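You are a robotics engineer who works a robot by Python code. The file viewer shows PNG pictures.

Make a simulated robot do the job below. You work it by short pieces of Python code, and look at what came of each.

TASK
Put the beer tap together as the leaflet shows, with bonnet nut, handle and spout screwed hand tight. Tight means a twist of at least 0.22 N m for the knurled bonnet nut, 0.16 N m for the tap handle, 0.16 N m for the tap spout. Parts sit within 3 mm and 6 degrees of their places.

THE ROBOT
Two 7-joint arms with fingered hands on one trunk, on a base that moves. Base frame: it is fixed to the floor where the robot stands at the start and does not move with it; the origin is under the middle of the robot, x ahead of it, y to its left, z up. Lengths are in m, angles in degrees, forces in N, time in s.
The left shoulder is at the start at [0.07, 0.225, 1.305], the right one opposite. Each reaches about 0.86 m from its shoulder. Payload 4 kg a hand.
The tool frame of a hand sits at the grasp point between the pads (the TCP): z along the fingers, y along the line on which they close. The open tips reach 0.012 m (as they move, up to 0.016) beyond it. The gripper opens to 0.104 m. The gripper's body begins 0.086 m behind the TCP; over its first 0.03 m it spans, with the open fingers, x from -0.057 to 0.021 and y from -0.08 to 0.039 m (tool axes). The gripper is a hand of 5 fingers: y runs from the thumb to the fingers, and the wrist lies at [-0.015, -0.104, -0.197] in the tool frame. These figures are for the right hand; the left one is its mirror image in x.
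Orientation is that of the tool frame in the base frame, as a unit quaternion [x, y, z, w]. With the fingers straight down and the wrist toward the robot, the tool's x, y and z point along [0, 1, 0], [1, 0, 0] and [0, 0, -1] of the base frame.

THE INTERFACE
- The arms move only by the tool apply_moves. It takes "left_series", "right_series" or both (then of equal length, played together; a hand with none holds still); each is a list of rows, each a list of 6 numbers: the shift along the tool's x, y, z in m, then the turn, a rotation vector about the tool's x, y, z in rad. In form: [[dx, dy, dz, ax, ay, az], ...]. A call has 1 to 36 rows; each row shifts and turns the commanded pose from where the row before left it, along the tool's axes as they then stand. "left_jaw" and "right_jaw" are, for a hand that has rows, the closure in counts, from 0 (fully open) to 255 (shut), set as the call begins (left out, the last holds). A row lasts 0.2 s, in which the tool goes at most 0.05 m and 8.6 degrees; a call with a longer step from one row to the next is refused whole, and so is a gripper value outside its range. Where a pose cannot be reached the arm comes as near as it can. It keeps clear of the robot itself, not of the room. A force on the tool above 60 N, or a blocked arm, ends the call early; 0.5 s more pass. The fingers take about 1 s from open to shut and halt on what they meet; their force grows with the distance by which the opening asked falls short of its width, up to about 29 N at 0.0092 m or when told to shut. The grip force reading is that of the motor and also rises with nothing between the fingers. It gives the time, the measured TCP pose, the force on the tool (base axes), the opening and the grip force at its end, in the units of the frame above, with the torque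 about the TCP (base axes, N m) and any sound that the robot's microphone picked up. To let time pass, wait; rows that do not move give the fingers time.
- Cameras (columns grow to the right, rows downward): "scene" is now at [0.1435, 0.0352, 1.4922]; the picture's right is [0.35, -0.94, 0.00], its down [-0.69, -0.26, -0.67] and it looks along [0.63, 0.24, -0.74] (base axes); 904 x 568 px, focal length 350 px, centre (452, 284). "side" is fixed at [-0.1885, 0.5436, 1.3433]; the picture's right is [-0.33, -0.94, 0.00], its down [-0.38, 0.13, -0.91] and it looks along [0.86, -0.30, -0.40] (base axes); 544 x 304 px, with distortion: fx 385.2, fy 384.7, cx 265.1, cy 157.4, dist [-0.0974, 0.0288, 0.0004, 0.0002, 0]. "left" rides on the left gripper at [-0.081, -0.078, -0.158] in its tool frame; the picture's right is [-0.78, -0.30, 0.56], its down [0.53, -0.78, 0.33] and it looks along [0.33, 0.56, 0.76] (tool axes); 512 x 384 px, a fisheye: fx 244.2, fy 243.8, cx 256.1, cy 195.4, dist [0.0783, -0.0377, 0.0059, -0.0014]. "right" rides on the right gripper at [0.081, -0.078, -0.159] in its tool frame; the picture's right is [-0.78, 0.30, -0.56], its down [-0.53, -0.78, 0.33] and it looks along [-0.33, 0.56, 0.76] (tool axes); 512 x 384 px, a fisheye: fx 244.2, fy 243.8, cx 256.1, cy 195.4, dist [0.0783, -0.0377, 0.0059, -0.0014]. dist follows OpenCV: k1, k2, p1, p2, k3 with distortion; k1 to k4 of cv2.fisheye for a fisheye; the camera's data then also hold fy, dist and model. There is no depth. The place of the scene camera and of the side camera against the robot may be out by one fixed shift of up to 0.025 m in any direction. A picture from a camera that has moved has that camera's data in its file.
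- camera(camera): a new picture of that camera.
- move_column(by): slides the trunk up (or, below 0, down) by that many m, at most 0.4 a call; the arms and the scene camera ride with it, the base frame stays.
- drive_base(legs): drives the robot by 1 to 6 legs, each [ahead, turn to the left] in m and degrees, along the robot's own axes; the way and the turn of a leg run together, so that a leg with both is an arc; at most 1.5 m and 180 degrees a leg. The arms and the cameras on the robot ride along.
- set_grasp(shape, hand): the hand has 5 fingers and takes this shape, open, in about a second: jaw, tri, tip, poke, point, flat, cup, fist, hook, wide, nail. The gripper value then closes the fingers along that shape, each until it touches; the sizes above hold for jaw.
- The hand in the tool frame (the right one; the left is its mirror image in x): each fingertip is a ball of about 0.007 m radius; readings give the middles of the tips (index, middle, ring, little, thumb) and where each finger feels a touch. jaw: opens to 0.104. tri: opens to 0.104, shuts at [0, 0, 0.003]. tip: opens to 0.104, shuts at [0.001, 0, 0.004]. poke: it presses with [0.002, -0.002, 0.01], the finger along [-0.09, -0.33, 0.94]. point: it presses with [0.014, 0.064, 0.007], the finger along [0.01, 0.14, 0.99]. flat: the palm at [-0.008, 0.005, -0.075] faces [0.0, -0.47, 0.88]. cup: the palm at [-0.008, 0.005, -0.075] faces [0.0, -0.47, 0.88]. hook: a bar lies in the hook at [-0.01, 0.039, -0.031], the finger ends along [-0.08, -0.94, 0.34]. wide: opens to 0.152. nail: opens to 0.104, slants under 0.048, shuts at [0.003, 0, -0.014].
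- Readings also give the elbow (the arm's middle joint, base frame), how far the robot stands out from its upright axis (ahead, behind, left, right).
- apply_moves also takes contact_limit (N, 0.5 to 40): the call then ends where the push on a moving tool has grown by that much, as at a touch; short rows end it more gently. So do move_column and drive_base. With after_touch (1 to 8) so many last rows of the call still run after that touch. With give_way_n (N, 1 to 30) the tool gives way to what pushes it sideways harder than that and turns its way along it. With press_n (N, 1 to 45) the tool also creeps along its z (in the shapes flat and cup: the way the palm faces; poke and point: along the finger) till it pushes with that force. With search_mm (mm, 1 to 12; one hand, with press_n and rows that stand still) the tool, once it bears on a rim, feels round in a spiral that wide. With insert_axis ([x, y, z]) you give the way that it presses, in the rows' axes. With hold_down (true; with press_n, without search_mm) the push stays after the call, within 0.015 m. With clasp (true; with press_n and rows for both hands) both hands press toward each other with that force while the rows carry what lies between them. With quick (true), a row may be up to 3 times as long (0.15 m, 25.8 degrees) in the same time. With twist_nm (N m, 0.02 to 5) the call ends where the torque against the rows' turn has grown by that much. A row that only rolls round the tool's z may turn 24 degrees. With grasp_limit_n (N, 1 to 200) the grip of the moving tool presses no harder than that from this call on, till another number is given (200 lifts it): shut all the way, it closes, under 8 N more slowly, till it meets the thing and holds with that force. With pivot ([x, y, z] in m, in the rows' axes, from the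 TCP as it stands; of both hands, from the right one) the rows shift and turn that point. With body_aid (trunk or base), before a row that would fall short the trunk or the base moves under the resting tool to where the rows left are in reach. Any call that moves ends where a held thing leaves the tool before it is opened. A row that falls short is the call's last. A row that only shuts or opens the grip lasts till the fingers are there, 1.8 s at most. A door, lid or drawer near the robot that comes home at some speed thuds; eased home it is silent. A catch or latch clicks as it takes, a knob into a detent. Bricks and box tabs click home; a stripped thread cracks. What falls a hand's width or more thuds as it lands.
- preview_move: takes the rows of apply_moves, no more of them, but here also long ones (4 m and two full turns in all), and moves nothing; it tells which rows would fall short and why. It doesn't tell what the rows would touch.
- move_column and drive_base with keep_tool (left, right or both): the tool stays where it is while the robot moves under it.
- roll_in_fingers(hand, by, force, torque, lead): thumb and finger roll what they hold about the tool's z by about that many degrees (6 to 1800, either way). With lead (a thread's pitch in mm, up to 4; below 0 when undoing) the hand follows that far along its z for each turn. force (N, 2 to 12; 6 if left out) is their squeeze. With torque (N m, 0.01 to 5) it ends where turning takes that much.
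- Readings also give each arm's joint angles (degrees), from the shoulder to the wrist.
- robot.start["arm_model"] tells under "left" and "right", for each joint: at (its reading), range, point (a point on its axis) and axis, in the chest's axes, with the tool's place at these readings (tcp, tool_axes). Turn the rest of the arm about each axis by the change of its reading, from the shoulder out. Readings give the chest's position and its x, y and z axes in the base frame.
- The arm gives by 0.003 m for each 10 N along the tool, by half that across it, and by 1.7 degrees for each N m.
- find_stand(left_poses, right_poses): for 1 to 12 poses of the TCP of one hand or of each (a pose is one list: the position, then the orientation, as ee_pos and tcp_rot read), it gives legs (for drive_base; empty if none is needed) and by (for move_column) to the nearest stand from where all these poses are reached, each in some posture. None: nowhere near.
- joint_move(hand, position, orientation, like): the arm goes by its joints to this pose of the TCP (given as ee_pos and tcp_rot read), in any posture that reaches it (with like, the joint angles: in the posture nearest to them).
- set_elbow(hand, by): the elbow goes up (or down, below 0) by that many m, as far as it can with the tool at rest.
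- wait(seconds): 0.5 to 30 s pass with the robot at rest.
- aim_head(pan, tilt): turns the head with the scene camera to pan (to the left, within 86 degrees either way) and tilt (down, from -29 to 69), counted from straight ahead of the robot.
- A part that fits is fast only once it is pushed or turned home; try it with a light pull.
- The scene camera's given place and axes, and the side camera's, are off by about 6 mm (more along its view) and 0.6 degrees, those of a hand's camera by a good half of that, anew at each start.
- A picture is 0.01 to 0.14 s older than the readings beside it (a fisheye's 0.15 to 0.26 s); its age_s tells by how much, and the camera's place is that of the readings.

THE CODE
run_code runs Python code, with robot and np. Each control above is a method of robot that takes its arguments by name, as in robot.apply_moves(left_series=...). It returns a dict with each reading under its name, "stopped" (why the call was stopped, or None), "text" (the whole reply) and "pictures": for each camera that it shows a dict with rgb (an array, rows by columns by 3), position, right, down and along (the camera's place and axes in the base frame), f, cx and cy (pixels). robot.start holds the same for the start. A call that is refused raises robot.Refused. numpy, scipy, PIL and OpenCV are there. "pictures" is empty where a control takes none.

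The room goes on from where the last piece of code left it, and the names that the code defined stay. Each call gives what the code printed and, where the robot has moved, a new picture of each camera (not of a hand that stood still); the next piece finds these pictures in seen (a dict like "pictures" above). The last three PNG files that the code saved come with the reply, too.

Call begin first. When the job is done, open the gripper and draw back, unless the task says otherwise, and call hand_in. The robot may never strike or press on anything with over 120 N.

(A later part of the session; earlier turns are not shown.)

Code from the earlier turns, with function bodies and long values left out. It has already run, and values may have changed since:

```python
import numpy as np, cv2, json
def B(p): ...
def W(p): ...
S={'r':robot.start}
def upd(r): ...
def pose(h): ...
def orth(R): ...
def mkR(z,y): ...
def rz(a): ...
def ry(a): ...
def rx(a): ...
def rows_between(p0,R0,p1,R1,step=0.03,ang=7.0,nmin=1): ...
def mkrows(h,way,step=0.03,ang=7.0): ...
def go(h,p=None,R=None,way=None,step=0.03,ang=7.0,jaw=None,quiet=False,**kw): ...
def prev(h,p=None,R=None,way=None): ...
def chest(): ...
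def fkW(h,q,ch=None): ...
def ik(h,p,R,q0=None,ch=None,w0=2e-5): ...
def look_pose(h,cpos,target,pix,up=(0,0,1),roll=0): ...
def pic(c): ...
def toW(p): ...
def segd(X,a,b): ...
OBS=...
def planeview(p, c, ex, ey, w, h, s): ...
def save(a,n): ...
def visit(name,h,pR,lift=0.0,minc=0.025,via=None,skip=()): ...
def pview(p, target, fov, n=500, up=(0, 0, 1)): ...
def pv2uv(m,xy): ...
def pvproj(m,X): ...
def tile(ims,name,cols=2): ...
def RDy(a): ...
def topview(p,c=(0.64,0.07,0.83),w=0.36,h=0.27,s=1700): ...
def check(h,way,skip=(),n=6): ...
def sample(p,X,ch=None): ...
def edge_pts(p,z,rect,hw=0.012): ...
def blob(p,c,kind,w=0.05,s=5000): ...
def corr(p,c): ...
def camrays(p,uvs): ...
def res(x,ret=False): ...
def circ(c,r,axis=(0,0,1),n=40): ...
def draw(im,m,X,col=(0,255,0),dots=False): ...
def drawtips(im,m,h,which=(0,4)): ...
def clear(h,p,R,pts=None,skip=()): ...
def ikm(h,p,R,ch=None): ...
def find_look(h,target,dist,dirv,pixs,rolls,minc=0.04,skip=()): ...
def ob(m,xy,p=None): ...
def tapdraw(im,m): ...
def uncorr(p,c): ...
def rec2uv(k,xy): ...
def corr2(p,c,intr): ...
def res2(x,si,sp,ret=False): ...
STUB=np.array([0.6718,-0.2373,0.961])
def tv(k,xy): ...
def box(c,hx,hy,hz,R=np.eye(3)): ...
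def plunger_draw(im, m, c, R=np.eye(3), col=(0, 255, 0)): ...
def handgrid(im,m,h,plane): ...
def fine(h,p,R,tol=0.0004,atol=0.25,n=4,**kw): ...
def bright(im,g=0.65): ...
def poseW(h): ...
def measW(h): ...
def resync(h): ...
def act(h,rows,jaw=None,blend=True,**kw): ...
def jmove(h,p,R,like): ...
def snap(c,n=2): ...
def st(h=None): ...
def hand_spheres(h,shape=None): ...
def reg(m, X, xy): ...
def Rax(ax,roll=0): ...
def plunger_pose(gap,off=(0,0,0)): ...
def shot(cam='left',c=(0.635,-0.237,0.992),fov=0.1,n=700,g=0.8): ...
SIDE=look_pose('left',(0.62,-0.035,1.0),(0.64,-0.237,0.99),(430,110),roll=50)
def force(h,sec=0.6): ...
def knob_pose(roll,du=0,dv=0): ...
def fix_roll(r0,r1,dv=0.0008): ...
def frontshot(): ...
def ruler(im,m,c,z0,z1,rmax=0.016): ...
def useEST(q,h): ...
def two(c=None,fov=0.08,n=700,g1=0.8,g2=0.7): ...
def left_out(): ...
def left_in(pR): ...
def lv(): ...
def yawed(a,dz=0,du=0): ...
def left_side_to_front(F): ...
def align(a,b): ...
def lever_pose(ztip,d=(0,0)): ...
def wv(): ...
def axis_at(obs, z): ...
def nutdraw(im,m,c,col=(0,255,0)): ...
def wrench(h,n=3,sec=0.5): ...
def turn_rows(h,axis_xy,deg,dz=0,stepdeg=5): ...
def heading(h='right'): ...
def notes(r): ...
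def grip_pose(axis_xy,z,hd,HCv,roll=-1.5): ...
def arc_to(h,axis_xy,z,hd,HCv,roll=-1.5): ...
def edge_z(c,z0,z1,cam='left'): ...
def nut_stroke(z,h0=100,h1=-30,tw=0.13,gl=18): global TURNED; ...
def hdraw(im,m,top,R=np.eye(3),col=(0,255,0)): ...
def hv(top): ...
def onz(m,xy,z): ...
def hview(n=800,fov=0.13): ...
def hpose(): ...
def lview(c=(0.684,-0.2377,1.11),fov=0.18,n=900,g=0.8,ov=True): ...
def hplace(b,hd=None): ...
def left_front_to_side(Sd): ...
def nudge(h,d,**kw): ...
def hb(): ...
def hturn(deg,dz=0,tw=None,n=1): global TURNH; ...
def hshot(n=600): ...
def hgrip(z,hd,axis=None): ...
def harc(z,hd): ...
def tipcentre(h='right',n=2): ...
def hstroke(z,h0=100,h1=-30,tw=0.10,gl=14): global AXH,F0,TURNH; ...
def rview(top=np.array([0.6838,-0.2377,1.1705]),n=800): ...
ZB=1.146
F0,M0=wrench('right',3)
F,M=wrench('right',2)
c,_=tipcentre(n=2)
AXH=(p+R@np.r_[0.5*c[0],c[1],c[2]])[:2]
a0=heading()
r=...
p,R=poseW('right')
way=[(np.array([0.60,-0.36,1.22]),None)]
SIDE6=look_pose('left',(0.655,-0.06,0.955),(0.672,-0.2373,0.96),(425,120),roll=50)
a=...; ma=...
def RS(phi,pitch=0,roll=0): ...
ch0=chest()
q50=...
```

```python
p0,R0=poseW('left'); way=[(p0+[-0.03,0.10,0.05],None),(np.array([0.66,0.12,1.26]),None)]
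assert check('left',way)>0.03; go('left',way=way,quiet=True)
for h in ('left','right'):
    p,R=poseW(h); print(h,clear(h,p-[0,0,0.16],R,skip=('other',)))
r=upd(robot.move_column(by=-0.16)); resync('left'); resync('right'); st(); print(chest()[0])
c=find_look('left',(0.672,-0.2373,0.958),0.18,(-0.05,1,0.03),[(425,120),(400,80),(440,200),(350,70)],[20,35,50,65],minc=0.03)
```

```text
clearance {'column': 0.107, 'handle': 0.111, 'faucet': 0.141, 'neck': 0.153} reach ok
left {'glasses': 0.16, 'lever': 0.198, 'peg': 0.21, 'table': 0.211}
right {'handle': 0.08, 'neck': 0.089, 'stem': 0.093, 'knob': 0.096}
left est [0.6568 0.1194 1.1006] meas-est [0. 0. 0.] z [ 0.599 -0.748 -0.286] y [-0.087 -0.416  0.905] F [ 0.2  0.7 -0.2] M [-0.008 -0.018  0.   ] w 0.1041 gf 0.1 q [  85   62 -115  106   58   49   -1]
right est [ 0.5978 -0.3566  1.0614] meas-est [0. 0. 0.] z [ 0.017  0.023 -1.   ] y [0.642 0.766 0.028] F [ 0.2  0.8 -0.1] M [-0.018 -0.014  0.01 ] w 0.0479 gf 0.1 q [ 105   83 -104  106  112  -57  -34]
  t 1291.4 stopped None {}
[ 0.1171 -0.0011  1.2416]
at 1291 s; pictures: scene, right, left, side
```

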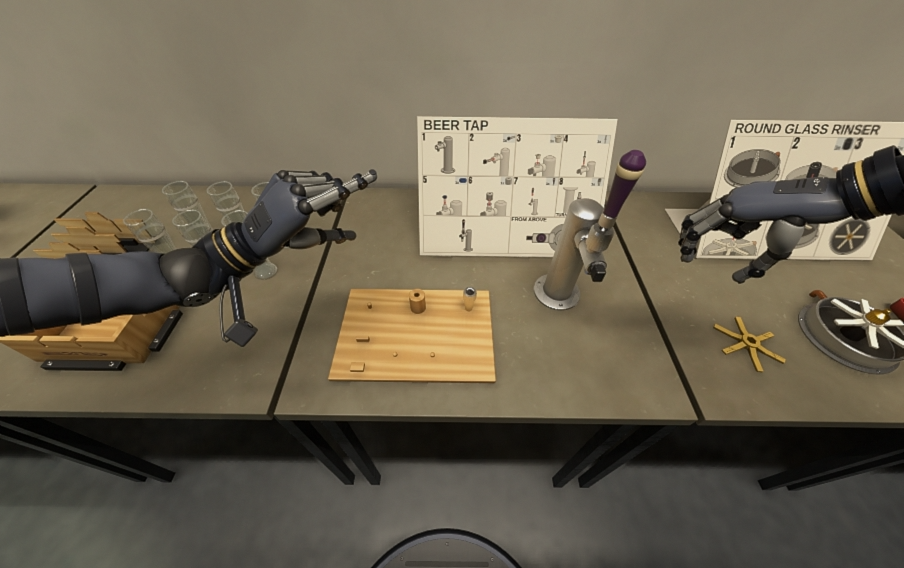

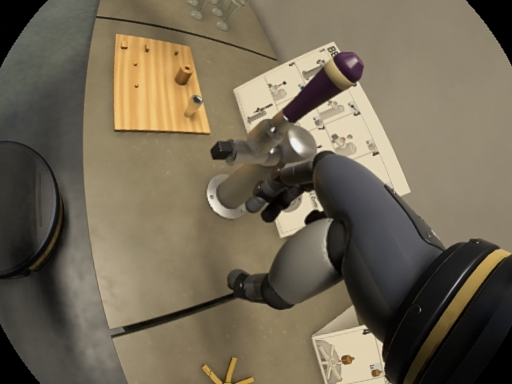

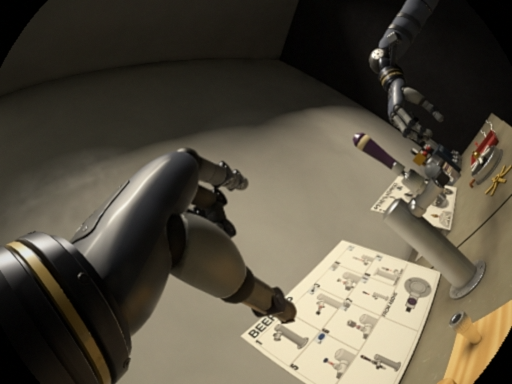

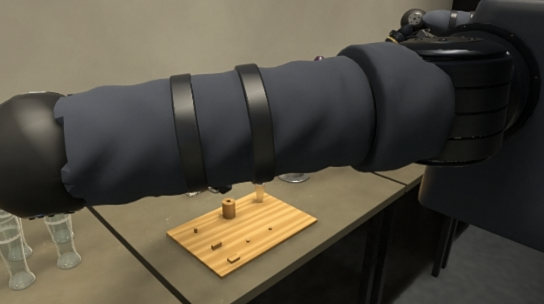

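```python
cands=[]
for d,dv in ((0.20,(-0.05,1,0.03)),(0.19,(-0.25,1,0.03))):
    print(d,dv); cands+=find_look('left',(0.672,-0.2373,0.958),d,dv,[(425,120),(440,200),(400,280)],[35,50,70,90],minc=0.03)
```

```text
0.2 (-0.05, 1, 0.03)
0 (425, 120) 35 [ 0.81  -0.166  0.968] [ 0.41 -0.78 -0.47] [ 0.11 -0.47  0.88] [  69.   -5. -117.   25.   58.   50.   33.] {'column': 0.033, 'lever': 0.063, 'faucet': 0.065, 'spout': 0.078}
1 (425, 120) 70 [ 0.78  -0.17   1.047] [ 0.6  -0.78 -0.17] [-0.42 -0.49  0.77] [  74.    4. -110.   46.   56.   54.   -6.] {'column': 0.042, 'handle': 0.048, 'stem': 0.064, 'neck': 0.071}
0.19 (-0.25, 1, 0.03)
0 (425, 120) 35 [ 0.796 -0.15   0.968] [ 0.56 -0.69 -0.47] [ 0.2  -0.43  0.88] [  68.    7. -105.   53.   75.   36.   -1.] {'column': 0.039, 'lever': 0.064, 'faucet': 0.068, 'spout': 0.077}
1 (425, 120) 50 [ 0.789 -0.153  1.004] [ 0.66 -0.67 -0.35] [-0.03 -0.49  0.87] [  69.    9. -103.   58.   73.   39.  -14.] {'column': 0.032, 'faucet': 0.07, 'lever': 0.083, 'handle': 0.085}
2 (425, 120) 70 [ 0.767 -0.16   1.047] [ 0.74 -0.65 -0.17] [-0.32 -0.56  0.77] [  70.   11. -101.   65.   68.   41.  -31.] {'handle': 0.044, 'column': 0.045, 'stem': 0.06, 'neck': 0.069}
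3 (440, 200) 35 [ 0.78  -0.166  1.005] [ 0.48 -0.85 -0.23] [ 0.09 -0.22  0.97] [  66.    1. -107.   42.   67.   55.   15.] {'column': 0.037, 'lever': 0.046, 'spout': 0.058, 'faucet': 0.074}
4 (440, 200) 50 [ 0.765 -0.171  1.035] [ 0.52 -0.84 -0.16] [-0.16 -0.28  0.95] [  69.    3. -107.   47.   64.   57.    4.] {'column': 0.045, 'handle': 0.058, 'faucet': 0.064, 'lever': 0.067}
at 1291 s; pictures: none, as the robot has not moved
```

```python
SIDE6=cands[1]
way=[(SIDE6[0]+[-0.03,0.10,0.04],SIDE6[1]),SIDE6]
assert check('left',way)>0.025; go('left',way=way); force('left')
a,ma=shot('left',(0.672,-0.2373,0.975),0.10,900,0.7); b=a.copy(); ruler(b,ma,STUB,0.94,1.0,0.012); tapdraw(b,ma)
tile([a,b],'a.png'); print(ma[0]['position'])
```

```text
clearance {'column': 0.042, 'handle': 0.048, 'stem': 0.064, 'neck': 0.071} reach ok
left est [ 0.7785 -0.1712  1.0468] meas-est [-0.7 -0.8 -0.3] z [ 0.598 -0.783 -0.173] y [-0.418 -0.488  0.766] F [-0.3  0.   0. ] M [ 0.013  0.027 -0.02 ] w 0.1041 gf 0.0 q [  74    4 -110   47   56   54   -6]
  t 1294.3 stopped None {"left joints allow a turn about the tool's z of": [140.0, -150.0]}
[ 0.6638 -0.0431  0.9636]
at 1295 s; pictures: scene, left, side, a.png
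```

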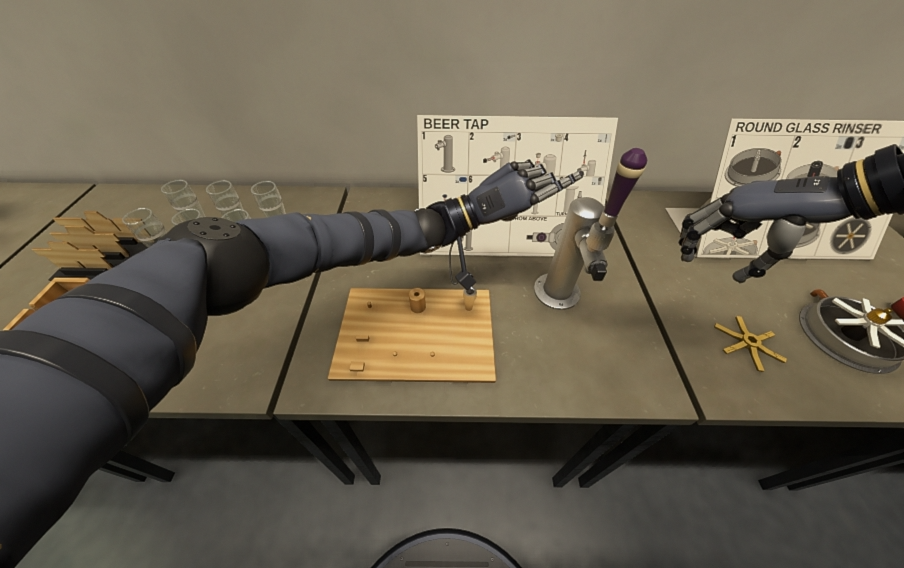

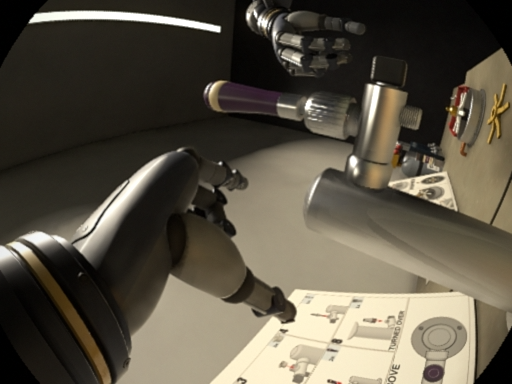

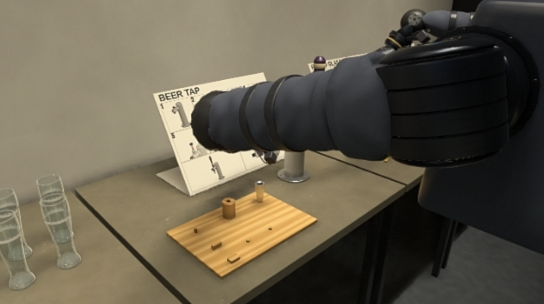

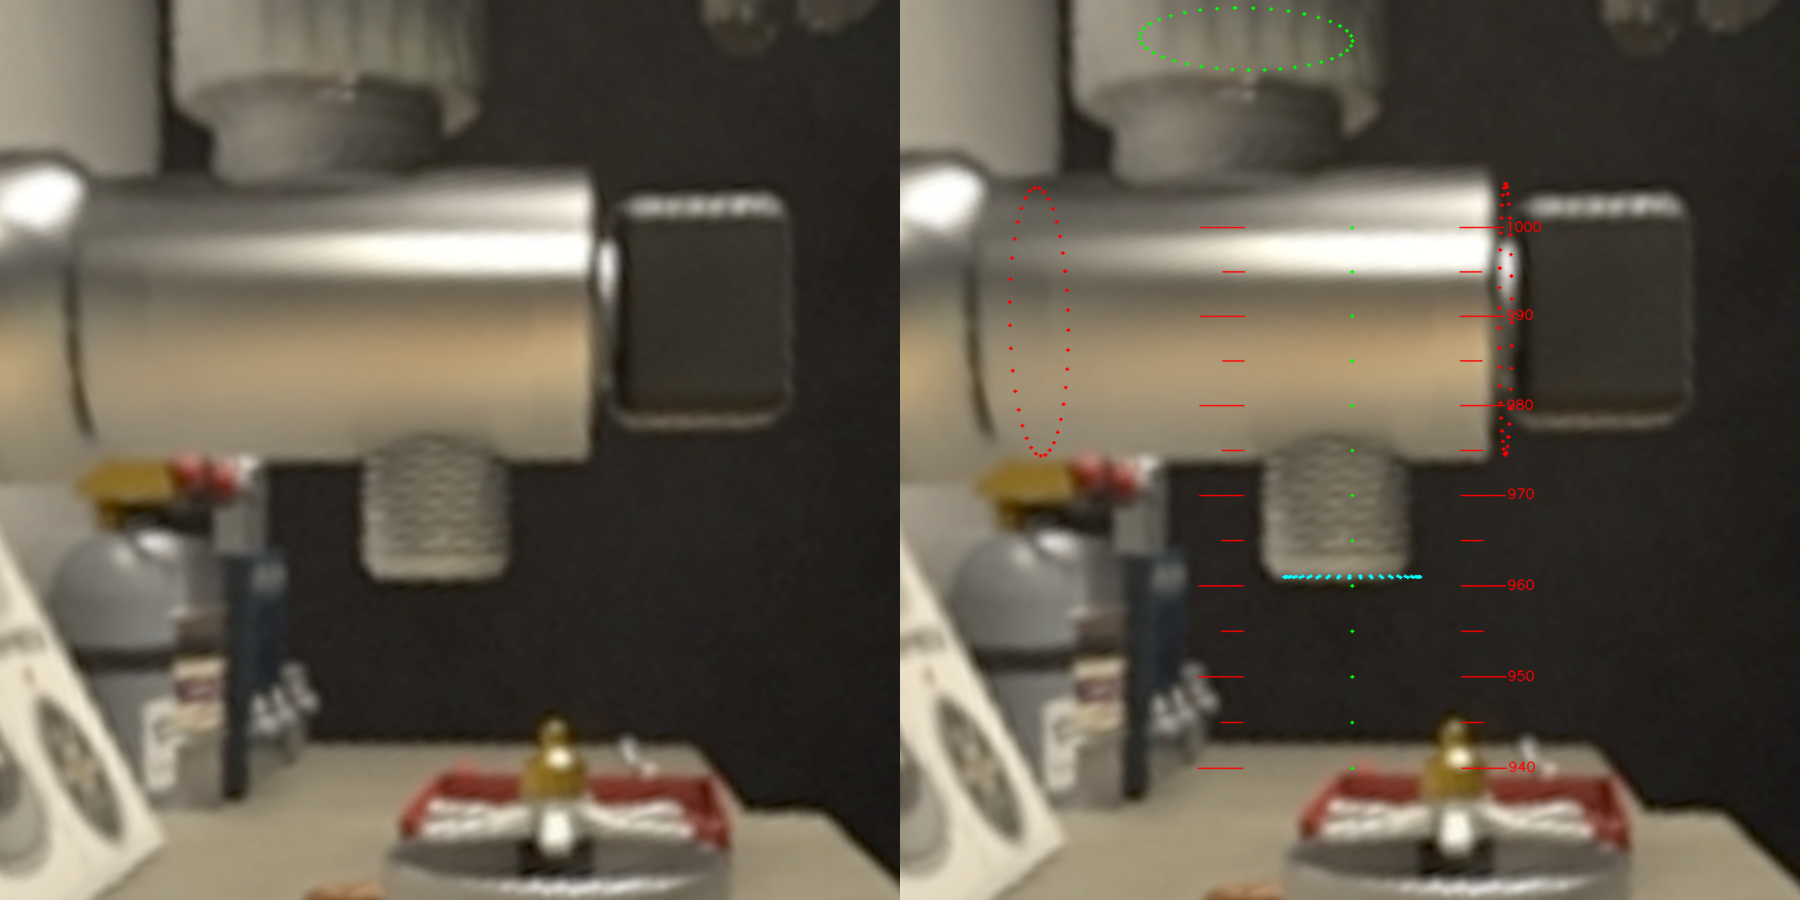

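```python
STUB=np.array([0.6722,-0.2373,0.9605])
left_out()
SP=np.array([0.7055,-0.0435,0.864])
RP=RS(62,17)
# simulate a joint move in front of the table
p1=np.array([0.47,-0.33,1.08]); 
print(check('right',[(p1,None)]))
p2=np.array([0.56,-0.20,1.02])
q2,e,pts=ik('right',p2,RS(55,17),[-5,10,5,115,42,-25,50]); print(q2.round(),e,pts[3],clear('right',p2,RS(55,17),pts))
t=robot.preview_move(right_series=mkrows('right',[(p1+[0.03,0,0],None),(np.array([0.54,-0.22,1.04]),RS(55,17))],0.1,25))['text']; print(t)
```

```text
clearance {'handle': 0.052, 'column': 0.052, 'stem': 0.07, 'neck': 0.077} reach ok
clearance {'handle': 0.089, 'neck': 0.098, 'knob': 0.101, 'stem': 0.102} reach ok
0.089
[-22.  12.  13. 140.  40. -45.  60.] 7.154839194707916e-06 [ 0.0836 -0.2948  0.9291] {'knob': 0.04, 'faucet': 0.058, 'neck': 0.068, 'stub': 0.075}
every row is in reach
right fingertips at the last pose, as now bent (base frame): [[0.614, 0.03, 1.046], [0.613, 0.025, 1.03], [0.565, -0.029, 1.031], [0.563, -0.039, 1.023], [0.552, 0.037, 1.038]]
at 1300 s; pictures: scene, left, side
```

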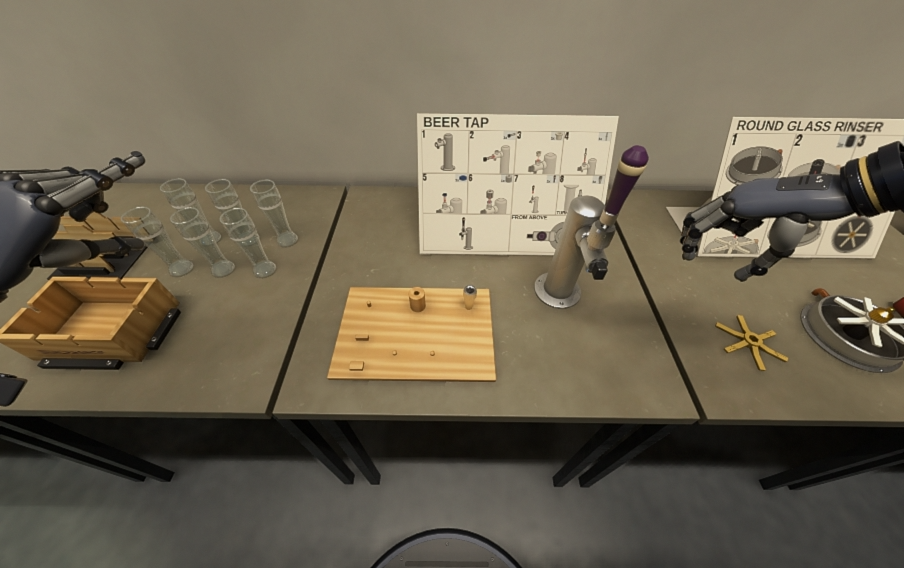

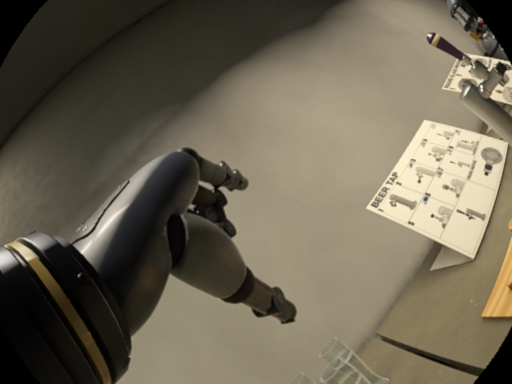

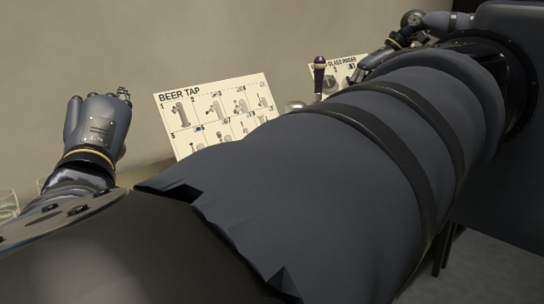

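```python
print(S['r']['left_elbow'])
way=[(np.array([0.52,-0.34,1.08]),None),(np.array([0.53,-0.20,1.05]),RS(55,30)),(np.array([0.60,-0.06,1.0]),RS(58,17))]
if check('right',way)>0.04:
    go('right',way=way); print(W(S['r']['right_elbow']),chest()[0])
```

```text
[-0.1088, 0.5542, 1.241]
clearance {'knob': 0.067, 'faucet': 0.08, 'handle': 0.085, 'neck': 0.087} right hand would fall short: row 5, 6 (row 5: joint 4 at its end (1 is at the shoulder); short by 0.036 m and 25.0 degrees; another posture of the arm reaches the last pose; with body_aid the robot looks for a place from which the rows are in reach)
right fingertips at the last pose, as now bent (base frame): [[0.601, 0.202, 1.006], [0.6, 0.197, 0.99], [0.555, 0.14, 0.991], [0.553, 0.131, 0.983], [0.538, 0.206, 0.998]]
at 1300 s; pictures: scene, side
```

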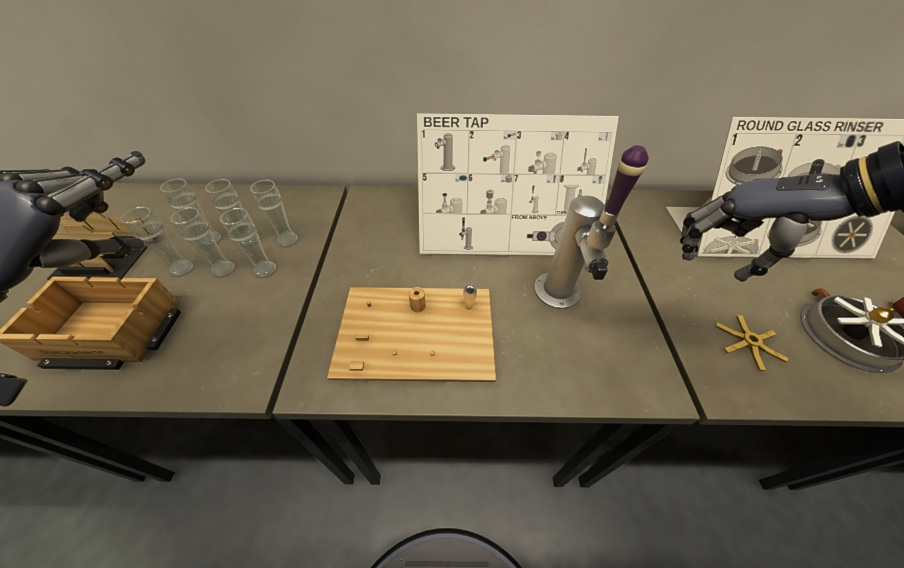

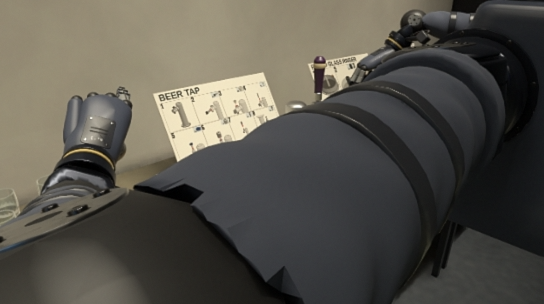

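```python
r=upd(robot.set_elbow(hand='left',by=-0.18)); print(W(r['left_elbow']),r['left_joint angles'],r['stopped'])
r=upd(robot.set_elbow(hand='right',by=-0.15)); print(W(r['right_elbow']),r['right_joint angles'],r['stopped'])
resync('left'); resync('right')
way=[(np.array([0.54,-0.34,1.08]),None),(np.array([0.54,-0.16,1.06]),RS(55,75)),(np.array([0.64,-0.02,1.02]),RS(55,50)),(np.array([0.68,-0.03,0.98]),RS(55,17))]
c=check('right',way)
```

```text
[0.1133 0.4952 1.0646] [150.4, 126.9, -146.1, 119.0, -26.1, 26.7, 73.0] None
[ 0.274  -0.5151  1.1057] [25.9, 61.6, -3.0, 105.8, 89.4, -86.0, -27.9] None
clearance {'handle': 0.078, 'knob': 0.08, 'faucet': 0.084, 'neck': 0.088} right hand would fall short: row 4, 5 (row 4: joint 4 at its end (1 is at the shoulder); short by 0.015 m and 7.0 degrees; another posture of the arm reaches the last pose; with body_aid the robot looks for a place from which the rows are in reach)
right fingertips at the last pose, as now bent (base frame): [[0.661, 0.261, 0.986], [0.66, 0.256, 0.97], [0.612, 0.202, 0.971], [0.609, 0.193, 0.962], [0.598, 0.269, 0.978]]
at 1305 s; pictures: scene, side
```

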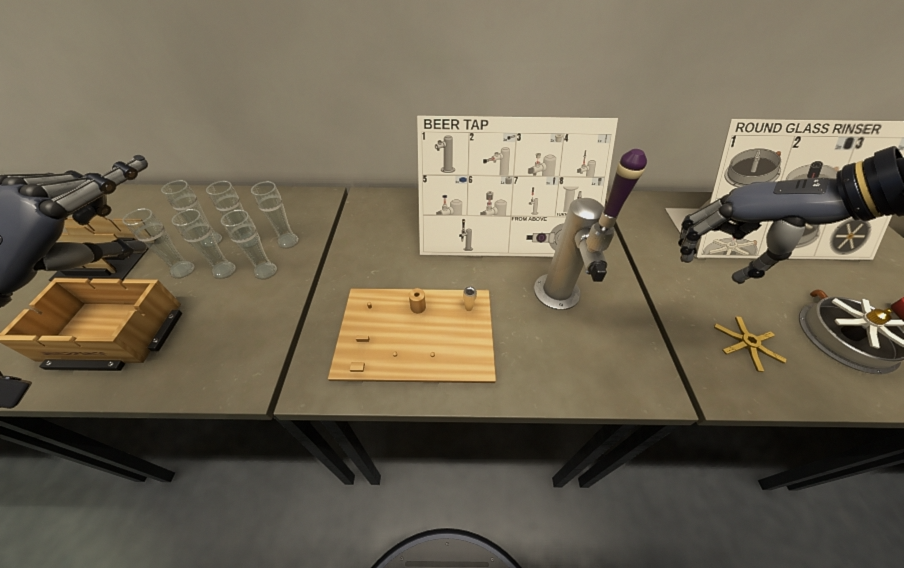

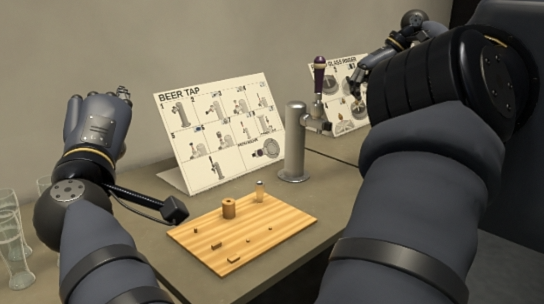

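```python
way=[(np.array([0.54,-0.38,1.06]),None),(np.array([0.53,-0.36,1.02]),RS(85,17)),(np.array([0.52,-0.18,0.98]),RS(85,17)),(np.array([0.56,-0.05,0.95]),RS(75,17)),(np.array([0.66,-0.04,0.94]),RS(62,17))]
c=check('right',way)
if c>0.035:
    go('right',way=way); print(W(S['r']['right_elbow']),chest()[0])
```

```text
clearance {'spout': 0.056, 'knob': 0.06, 'faucet': 0.077, 'stub': 0.087} reach ok
right est [ 0.6594 -0.0379  0.9395] meas-est [-0.2  0.7 -0.2] z [ 0.448  0.844 -0.293] y [ 0.883 -0.469  0.   ] F [-0.1  0.4 -0.6] M [0.013 0.027 0.04 ] w 0.0479 gf 0.1 q [ -3   6 -17 112  15 -31  70]
  t 1311.6 stopped None {"right joints allow a turn about the tool's z of": [30.0, -310.0]}
[ 0.1902 -0.2562  0.909 ] [ 0.1177 -0.0007  1.2382]
at 1312 s; pictures: scene, right, side
```

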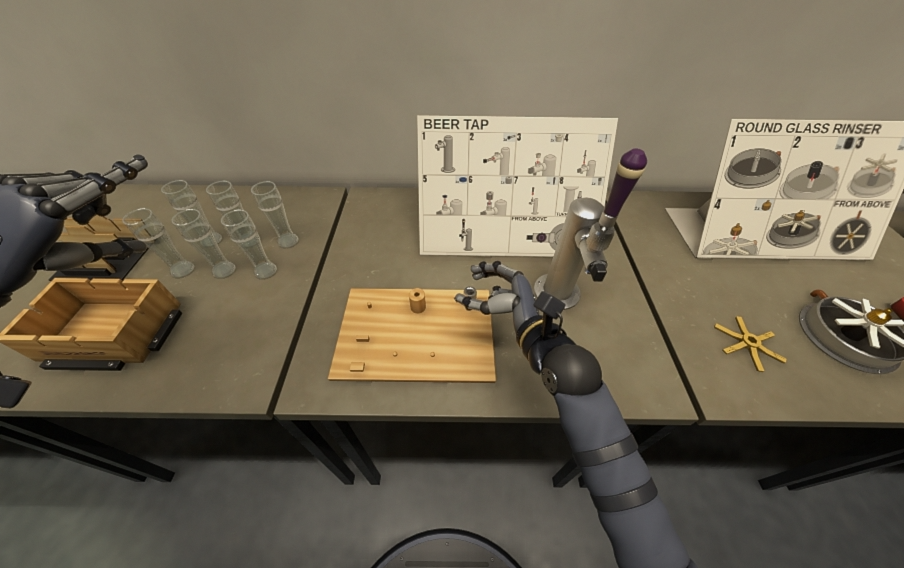

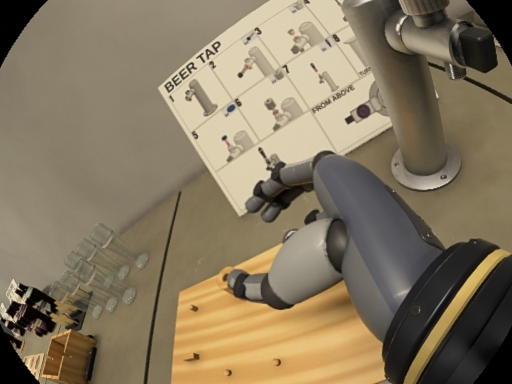

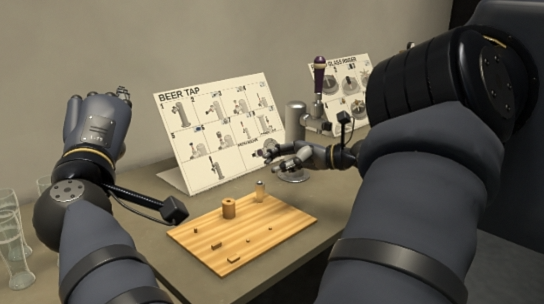

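```python
RP=RS(64,17); HS=np.array([0,-0.0005,0.0033]); pP=np.array([0.7055,-0.0435,0.852])-RP@HS; dirP=rz(64)@np.array([1.,0,0])
pre=pP-0.045*dirP+[0,0,0.02]
print(clear('right',pP,RP,ik('right',pP,RP)[2],skip=('spout',)))
way=[(pre+[-0.01,0.01,0.04],RP),(pre,RP)]
if check('right',way)>0.012: go('right',way=way,step=0.02)
cands=[]
for d,dv in ((0.17,(-0.8,0.6,0.25)),(0.17,(-0.55,0.83,0.3))):
    print(d,dv); cands+=find_look('left',(0.7055,-0.0435,0.85),d,dv,[(425,120),(440,200),(400,280),(330,80)],[20,50,80,110],minc=0.035)
```

```text
{'table': 0.004, 'lever': 0.073, 'column': 0.078, 'knob': 0.088}
clearance {'table': 0.024, 'spout': 0.036, 'knob': 0.047, 'faucet': 0.05} reach ok
right est [ 0.6869 -0.0924  0.8716] meas-est [0. 0. 0.] z [ 0.423  0.858 -0.292] y [ 0.897 -0.441  0.002] F [-0.3 -0.4 -0.6] M [ 0.018  0.014 -0.01 ] w 0.0479 gf 0.1 q [  2  20 -22  97  30 -15  69]
  t 1313.1 stopped None {"right joints allow a turn about the tool's z of": [170.0, -320.0]}
0.17 (-0.8, 0.6, 0.25)
0 (425, 120) 80 [0.755 0.037 0.961] [ 0.97 -0.01 -0.24] [ 0.14 -0.82  0.56] [  74.   29. -120.   94.  -57.  -61.   85.] {'table': 0.055, 'lever': 0.064, 'peg': 0.11, 'spout': 0.119}
1 (425, 120) 110 [ 0.723 -0.02   0.993] [ 0.99 -0.09  0.04] [-0.1  -0.98  0.2 ] [  76.   26. -121.   98.  -61.  -57.   58.] {'table': 0.054, 'other': 0.099, 'lever': 0.105, 'spout': 0.119}
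2 (440, 200) 80 [ 0.742 -0.004  0.971] [ 0.94 -0.29 -0.19] [-0.1  -0.76  0.65] [  75.   28. -122.   89.  -76.  -57.  107.] {'table': 0.054, 'lever': 0.065, 'spout': 0.101, 'other': 0.123}
3 (440, 200) 110 [ 0.704 -0.059  0.982] [ 0.93 -0.37 -0.04] [-0.35 -0.91  0.23] [ 28.  23. -52.  94. -43.   9.   2.] {'table': 0.054, 'other': 0.08, 'faucet': 0.094, 'neck': 0.096}
4 (400, 280) 80 [ 0.722 -0.055  0.955] [ 0.78 -0.57 -0.28] [-0.27 -0.7   0.66] [ 38.  25. -61.  81.   1.  23.  -1.] {'spout': 0.054, 'table': 0.054, 'lever': 0.068, 'other': 0.08}
5 (330, 80) 80 [0.769 0.059 0.891] [ 0.81  0.18 -0.55] [ 0.42 -0.84  0.34] [  79.   25. -124.   92.  -27.  -52.   76.] {'lever': 0.036, 'table': 0.054, 'peg': 0.059, 'spout': 0.077}
6 (330, 80) 110 [0.759 0.023 0.945] [ 0.96  0.22 -0.2 ] [ 0.24 -0.97  0.07] [  82.   20. -127.   96.  -29.  -62.   50.] {'table': 0.057, 'spout': 0.075, 'lever': 0.077, 'other': 0.079}
0.17 (-0.55, 0.83, 0.3)
0 (425, 120) 50 [0.806 0.048 0.902] [ 0.78 -0.31 -0.55] [ 0.25 -0.65  0.72] [  76.   26. -125.   73.  -74.  -44.  141.] {'table': 0.043, 'lever': 0.048, 'peg': 0.077, 'leaflet': 0.08}
1 (425, 120) 80 [0.782 0.011 0.961] [ 0.9  -0.32 -0.28] [-0.13 -0.84  0.53] [  79.   28. -124.   81.  -83.  -46.  117.] {'table': 0.063, 'lever': 0.075, 'peg': 0.103, 'leaflet': 0.118}
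2 (425, 120) 110 [ 0.733 -0.033  0.993] [ 0.91 -0.42  0.  ] [-0.42 -0.89  0.17] [ 36.  27. -55.  89. -26.  16. -12.] {'table': 0.062, 'lever': 0.074, 'peg': 0.101, 'other': 0.101}
3 (440, 200) 50 [0.793 0.016 0.93 ] [ 0.73 -0.56 -0.4 ] [ 0.08 -0.51  0.86] [ 46.  27. -71.  65.  33.  32.   2.] {'lever': 0.049, 'table': 0.061, 'peg': 0.061, 'leaflet': 0.093}
4 (440, 200) 80 [ 0.756 -0.023  0.971] [ 0.78 -0.58 -0.24] [-0.33 -0.7   0.63] [ 49.  29. -72.  74.  15.  32.  -8.] {'table': 0.062, 'lever': 0.073, 'peg': 0.095, 'spout': 0.1}
5 (440, 200) 110 [ 0.703 -0.063  0.981] [ 0.75 -0.65 -0.09] [-0.63 -0.75  0.22] [ 51.  30. -76.  83.  -5.  29. -16.] {'table': 0.063, 'lever': 0.072, 'other': 0.083, 'peg': 0.099}
6 (400, 280) 50 [ 0.762 -0.031  0.94 ] [ 0.52 -0.79 -0.33] [-0.06 -0.41  0.91] [ 56.  21. -90.  53.  34.  53.  18.] {'peg': 0.038, 'lever': 0.048, 'table': 0.056, 'spout': 0.056}
7 (400, 280) 80 [ 0.72  -0.064  0.954] [ 0.53 -0.78 -0.33] [-0.47 -0.59  0.65] [ 61.  24. -92.  64.  17.  48.   5.] {'spout': 0.054, 'table': 0.063, 'other': 0.07, 'lever': 0.071}
8 (330, 80) 80 [0.801 0.03  0.892] [ 0.81 -0.08 -0.58] [ 0.12 -0.95  0.3 ] [  77.   27. -117.   79.  -53.  -23.   91.] {'lever': 0.051, 'table': 0.057, 'spout': 0.077, 'leaflet': 0.086}
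9 (330, 80) 110 [ 0.781 -0.002  0.945] [ 0.97 -0.1  -0.23] [-0.1  -0.99  0.03] [  82.   24. -124.   88.  -52.  -35.   64.] {'table': 0.065, 'other': 0.07, 'spout': 0.075, 'lever': 0.077}
at 1313 s; pictures: scene, right, side
```

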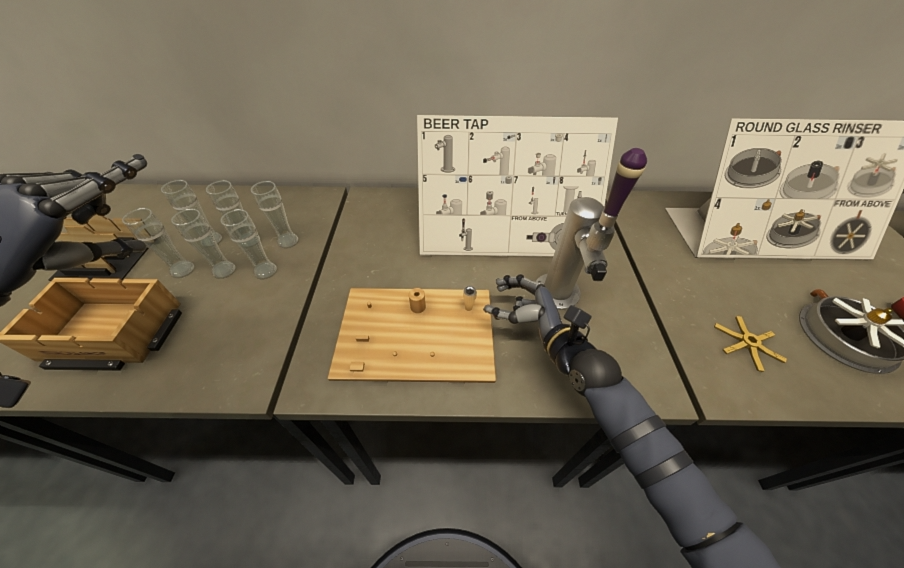

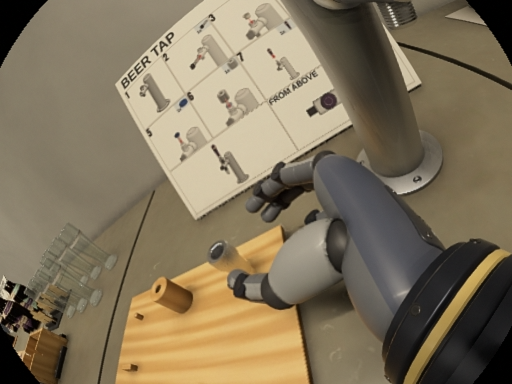

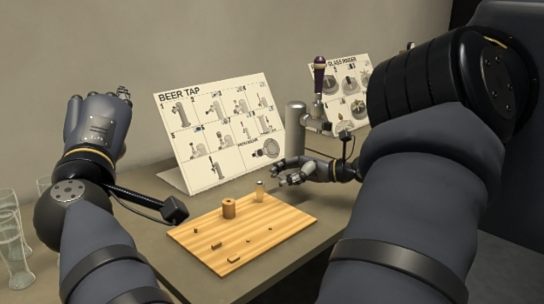

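```python
OB1=cands[0]
pm=np.array([0.66,0.24,1.12]); Rm=OB1[1]
q0=np.array(S['r']['left_joint angles'])
for seed in ([10,30,-30,110,-20,0,20],[20,40,-40,110,40,20,-30],[60,70,-90,110,0,0,30]):
    q1,e,pts=ik('left',pm,Rm,seed,w0=2e-4); q1,e,pts=ik('left',pm,Rm,q1); print(q1.round(),e,pts[3])
    worst={}
    for t in np.linspace(0,1,11):
        p,R,pts=fkW('left',q0+(q1-q0)*t,chest())
        for k,v in clear('left',p,R,pts).items(): worst[k]=min(worst.get(k,9),v)
        if t in (0.3,0.5,0.7) or abs(t-0.3)<1e-6 or abs(t-0.7)<1e-6: print('   ',t,p.round(2),pts[3].round(2))
    print('  ',worst)
print(check('left',[(pm,Rm),(OB1[0]+[-0.03,0.05,0.06],Rm),OB1]))
```

```text
[ -2.  61.  -9. 129. -16.  -8.  22.] 8.146673304651836e-08 [0.205  0.5102 1.0758]
    0.30000000000000004 [0.62 0.38 1.17] [0.12 0.54 1.21]
    0.5 [0.65 0.3  1.17] [0.19 0.55 1.24]
    0.7000000000000001 [0.66 0.21 1.16] [0.25 0.55 1.2 ]
   {'glasses': 0.143, 'crate': 0.213, 'table': 0.214, 'peg': 0.282, 'lever': 0.341}
[ -3.  54.  -3. 129.  34.  -9. -31.] 2.546753503105347e-07 [0.1991 0.4879 1.0414]
    0.30000000000000004 [0.62 0.37 1.2 ] [0.13 0.55 1.22]
    0.5 [0.66 0.27 1.2 ] [0.21 0.55 1.24]
    0.7000000000000001 [0.67 0.19 1.19] [0.27 0.54 1.18]
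   {'glasses': 0.143, 'crate': 0.213, 'table': 0.214, 'peg': 0.282}
[ 55.  82. -78. 129. -68. -29.  88.] 4.622106181204604e-06 [0.2467 0.5471 1.2054]
    0.30000000000000004 [0.61 0.42 1.12] [0.1  0.53 1.17]
    0.5 [0.63 0.4  1.13] [0.13 0.55 1.22]
    0.7000000000000001 [0.66 0.35 1.12] [0.18 0.55 1.24]
   {'glasses': 0.14, 'crate': 0.195, 'table': 0.214, 'peg': 0.282}
clearance {'table': 0.055, 'lever': 0.064, 'peg': 0.11, 'spout': 0.119} reach ok
0.055
at 1313 s; pictures: scene, side
```

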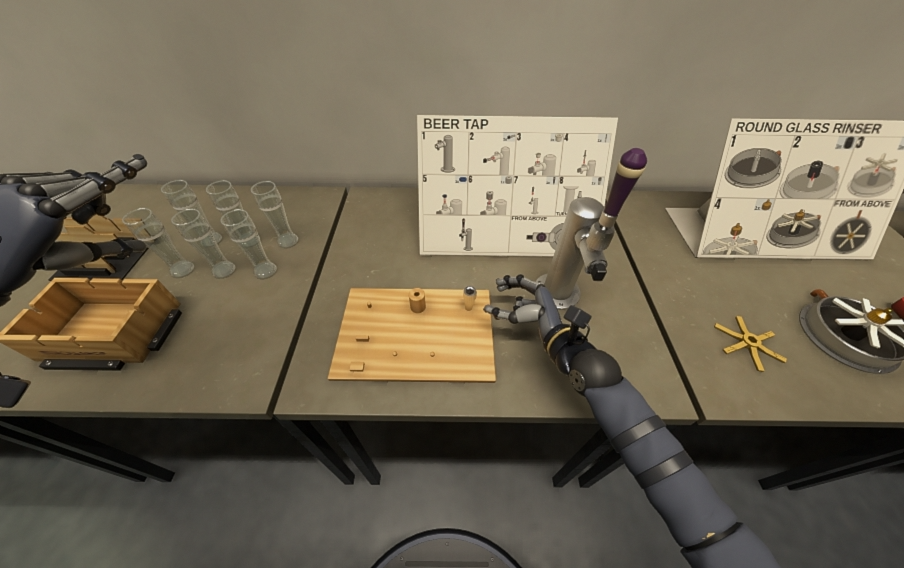

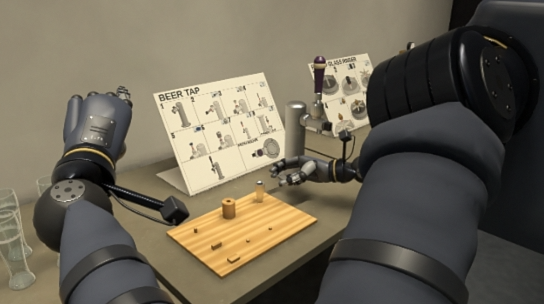

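```python
go('left',pm,Rm,quiet=True)
q0=np.array(S['r']['left_joint angles']); q1=np.array([-2,61,-9,129,-16,-8,22.]); worst={}
for t in np.linspace(0,1,11):
    p,R,pts=fkW('left',q0+(q1-q0)*t,chest())
    for k,v in clear('left',p,R,pts).items(): worst[k]=min(worst.get(k,9),v)
    worst['sidecam']=min(worst.get('sidecam',9),np.linalg.norm(pts[3]-W([-0.1885,0.5436,1.3433])))
print(q0,worst)
if min(worst.values())>0.1: jmove('left',pm,Rm,q1.tolist()); st('left')
way=[(OB1[0]+[-0.03,0.05,0.06],Rm),OB1]
assert check('left',way)>0.04; go('left',way=way); force('left')
def sdraw(im,m,top,ax=np.array([0,0,1.]),col=(0,255,0)):
    for dz,r in ((0,0.013),(0.017,0.013),(0.054,0.0085)): draw(im,m,circ(top-ax*dz,r,ax),col,True)
a,ma=shot('left',SP-[0,0,0.025],0.11,800,0.7); b,mb=pview(useEST(snap('right',3),'right'),SP-[0,0,0.025],0.11,800); b=bright(b,0.7)
a2=a.copy(); b2=b.copy(); sdraw(a2,ma,SP); sdraw(b2,mb,SP); drawtips(a2,ma,'right',(0,1,4)); drawtips(b2,mb,'right',(0,1,4))
tile([a,b,a2,b2],'a.png')
```

```text
[ 111.6   77.9 -139.9  128.9  111.1   40.1  -85.9] {'glasses': 0.143, 'table': 0.212, 'crate': 0.241, 'peg': 0.259, 'sidecam': np.float64(0.23268371090549092), 'lever': 0.246, 'other': 0.228}
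left est [0.66 0.24 1.12] meas-est [-0.4 -0.3 -0.2] z [ 0.97  -0.007 -0.244] y [ 0.136 -0.815  0.563] F [-1.  -0.3  0.9] M [0.004 0.009 0.03 ] w 0.1041 gf 0.0 q [  2  67 -15 129 -46 -12  55]
  t 1319.0 stopped None {}
clearance {'table': 0.055, 'lever': 0.064, 'peg': 0.11, 'spout': 0.119} reach ok
left est [0.7557 0.037  0.961 ] meas-est [0.3 0.3 0.2] z [ 0.969 -0.007 -0.246] y [ 0.137 -0.815  0.563] F [-0.5 -0.8  0.5] M [-0.031  0.004  0.01 ] w 0.1041 gf 0.1 q [ 18  18 -38  94 -71  -8  43]
  t 1321.6 stopped None {"left joints allow a turn about the tool's z of": [260.0, 0.0]}
at 1322 s; pictures: scene, left, side, a.png
```

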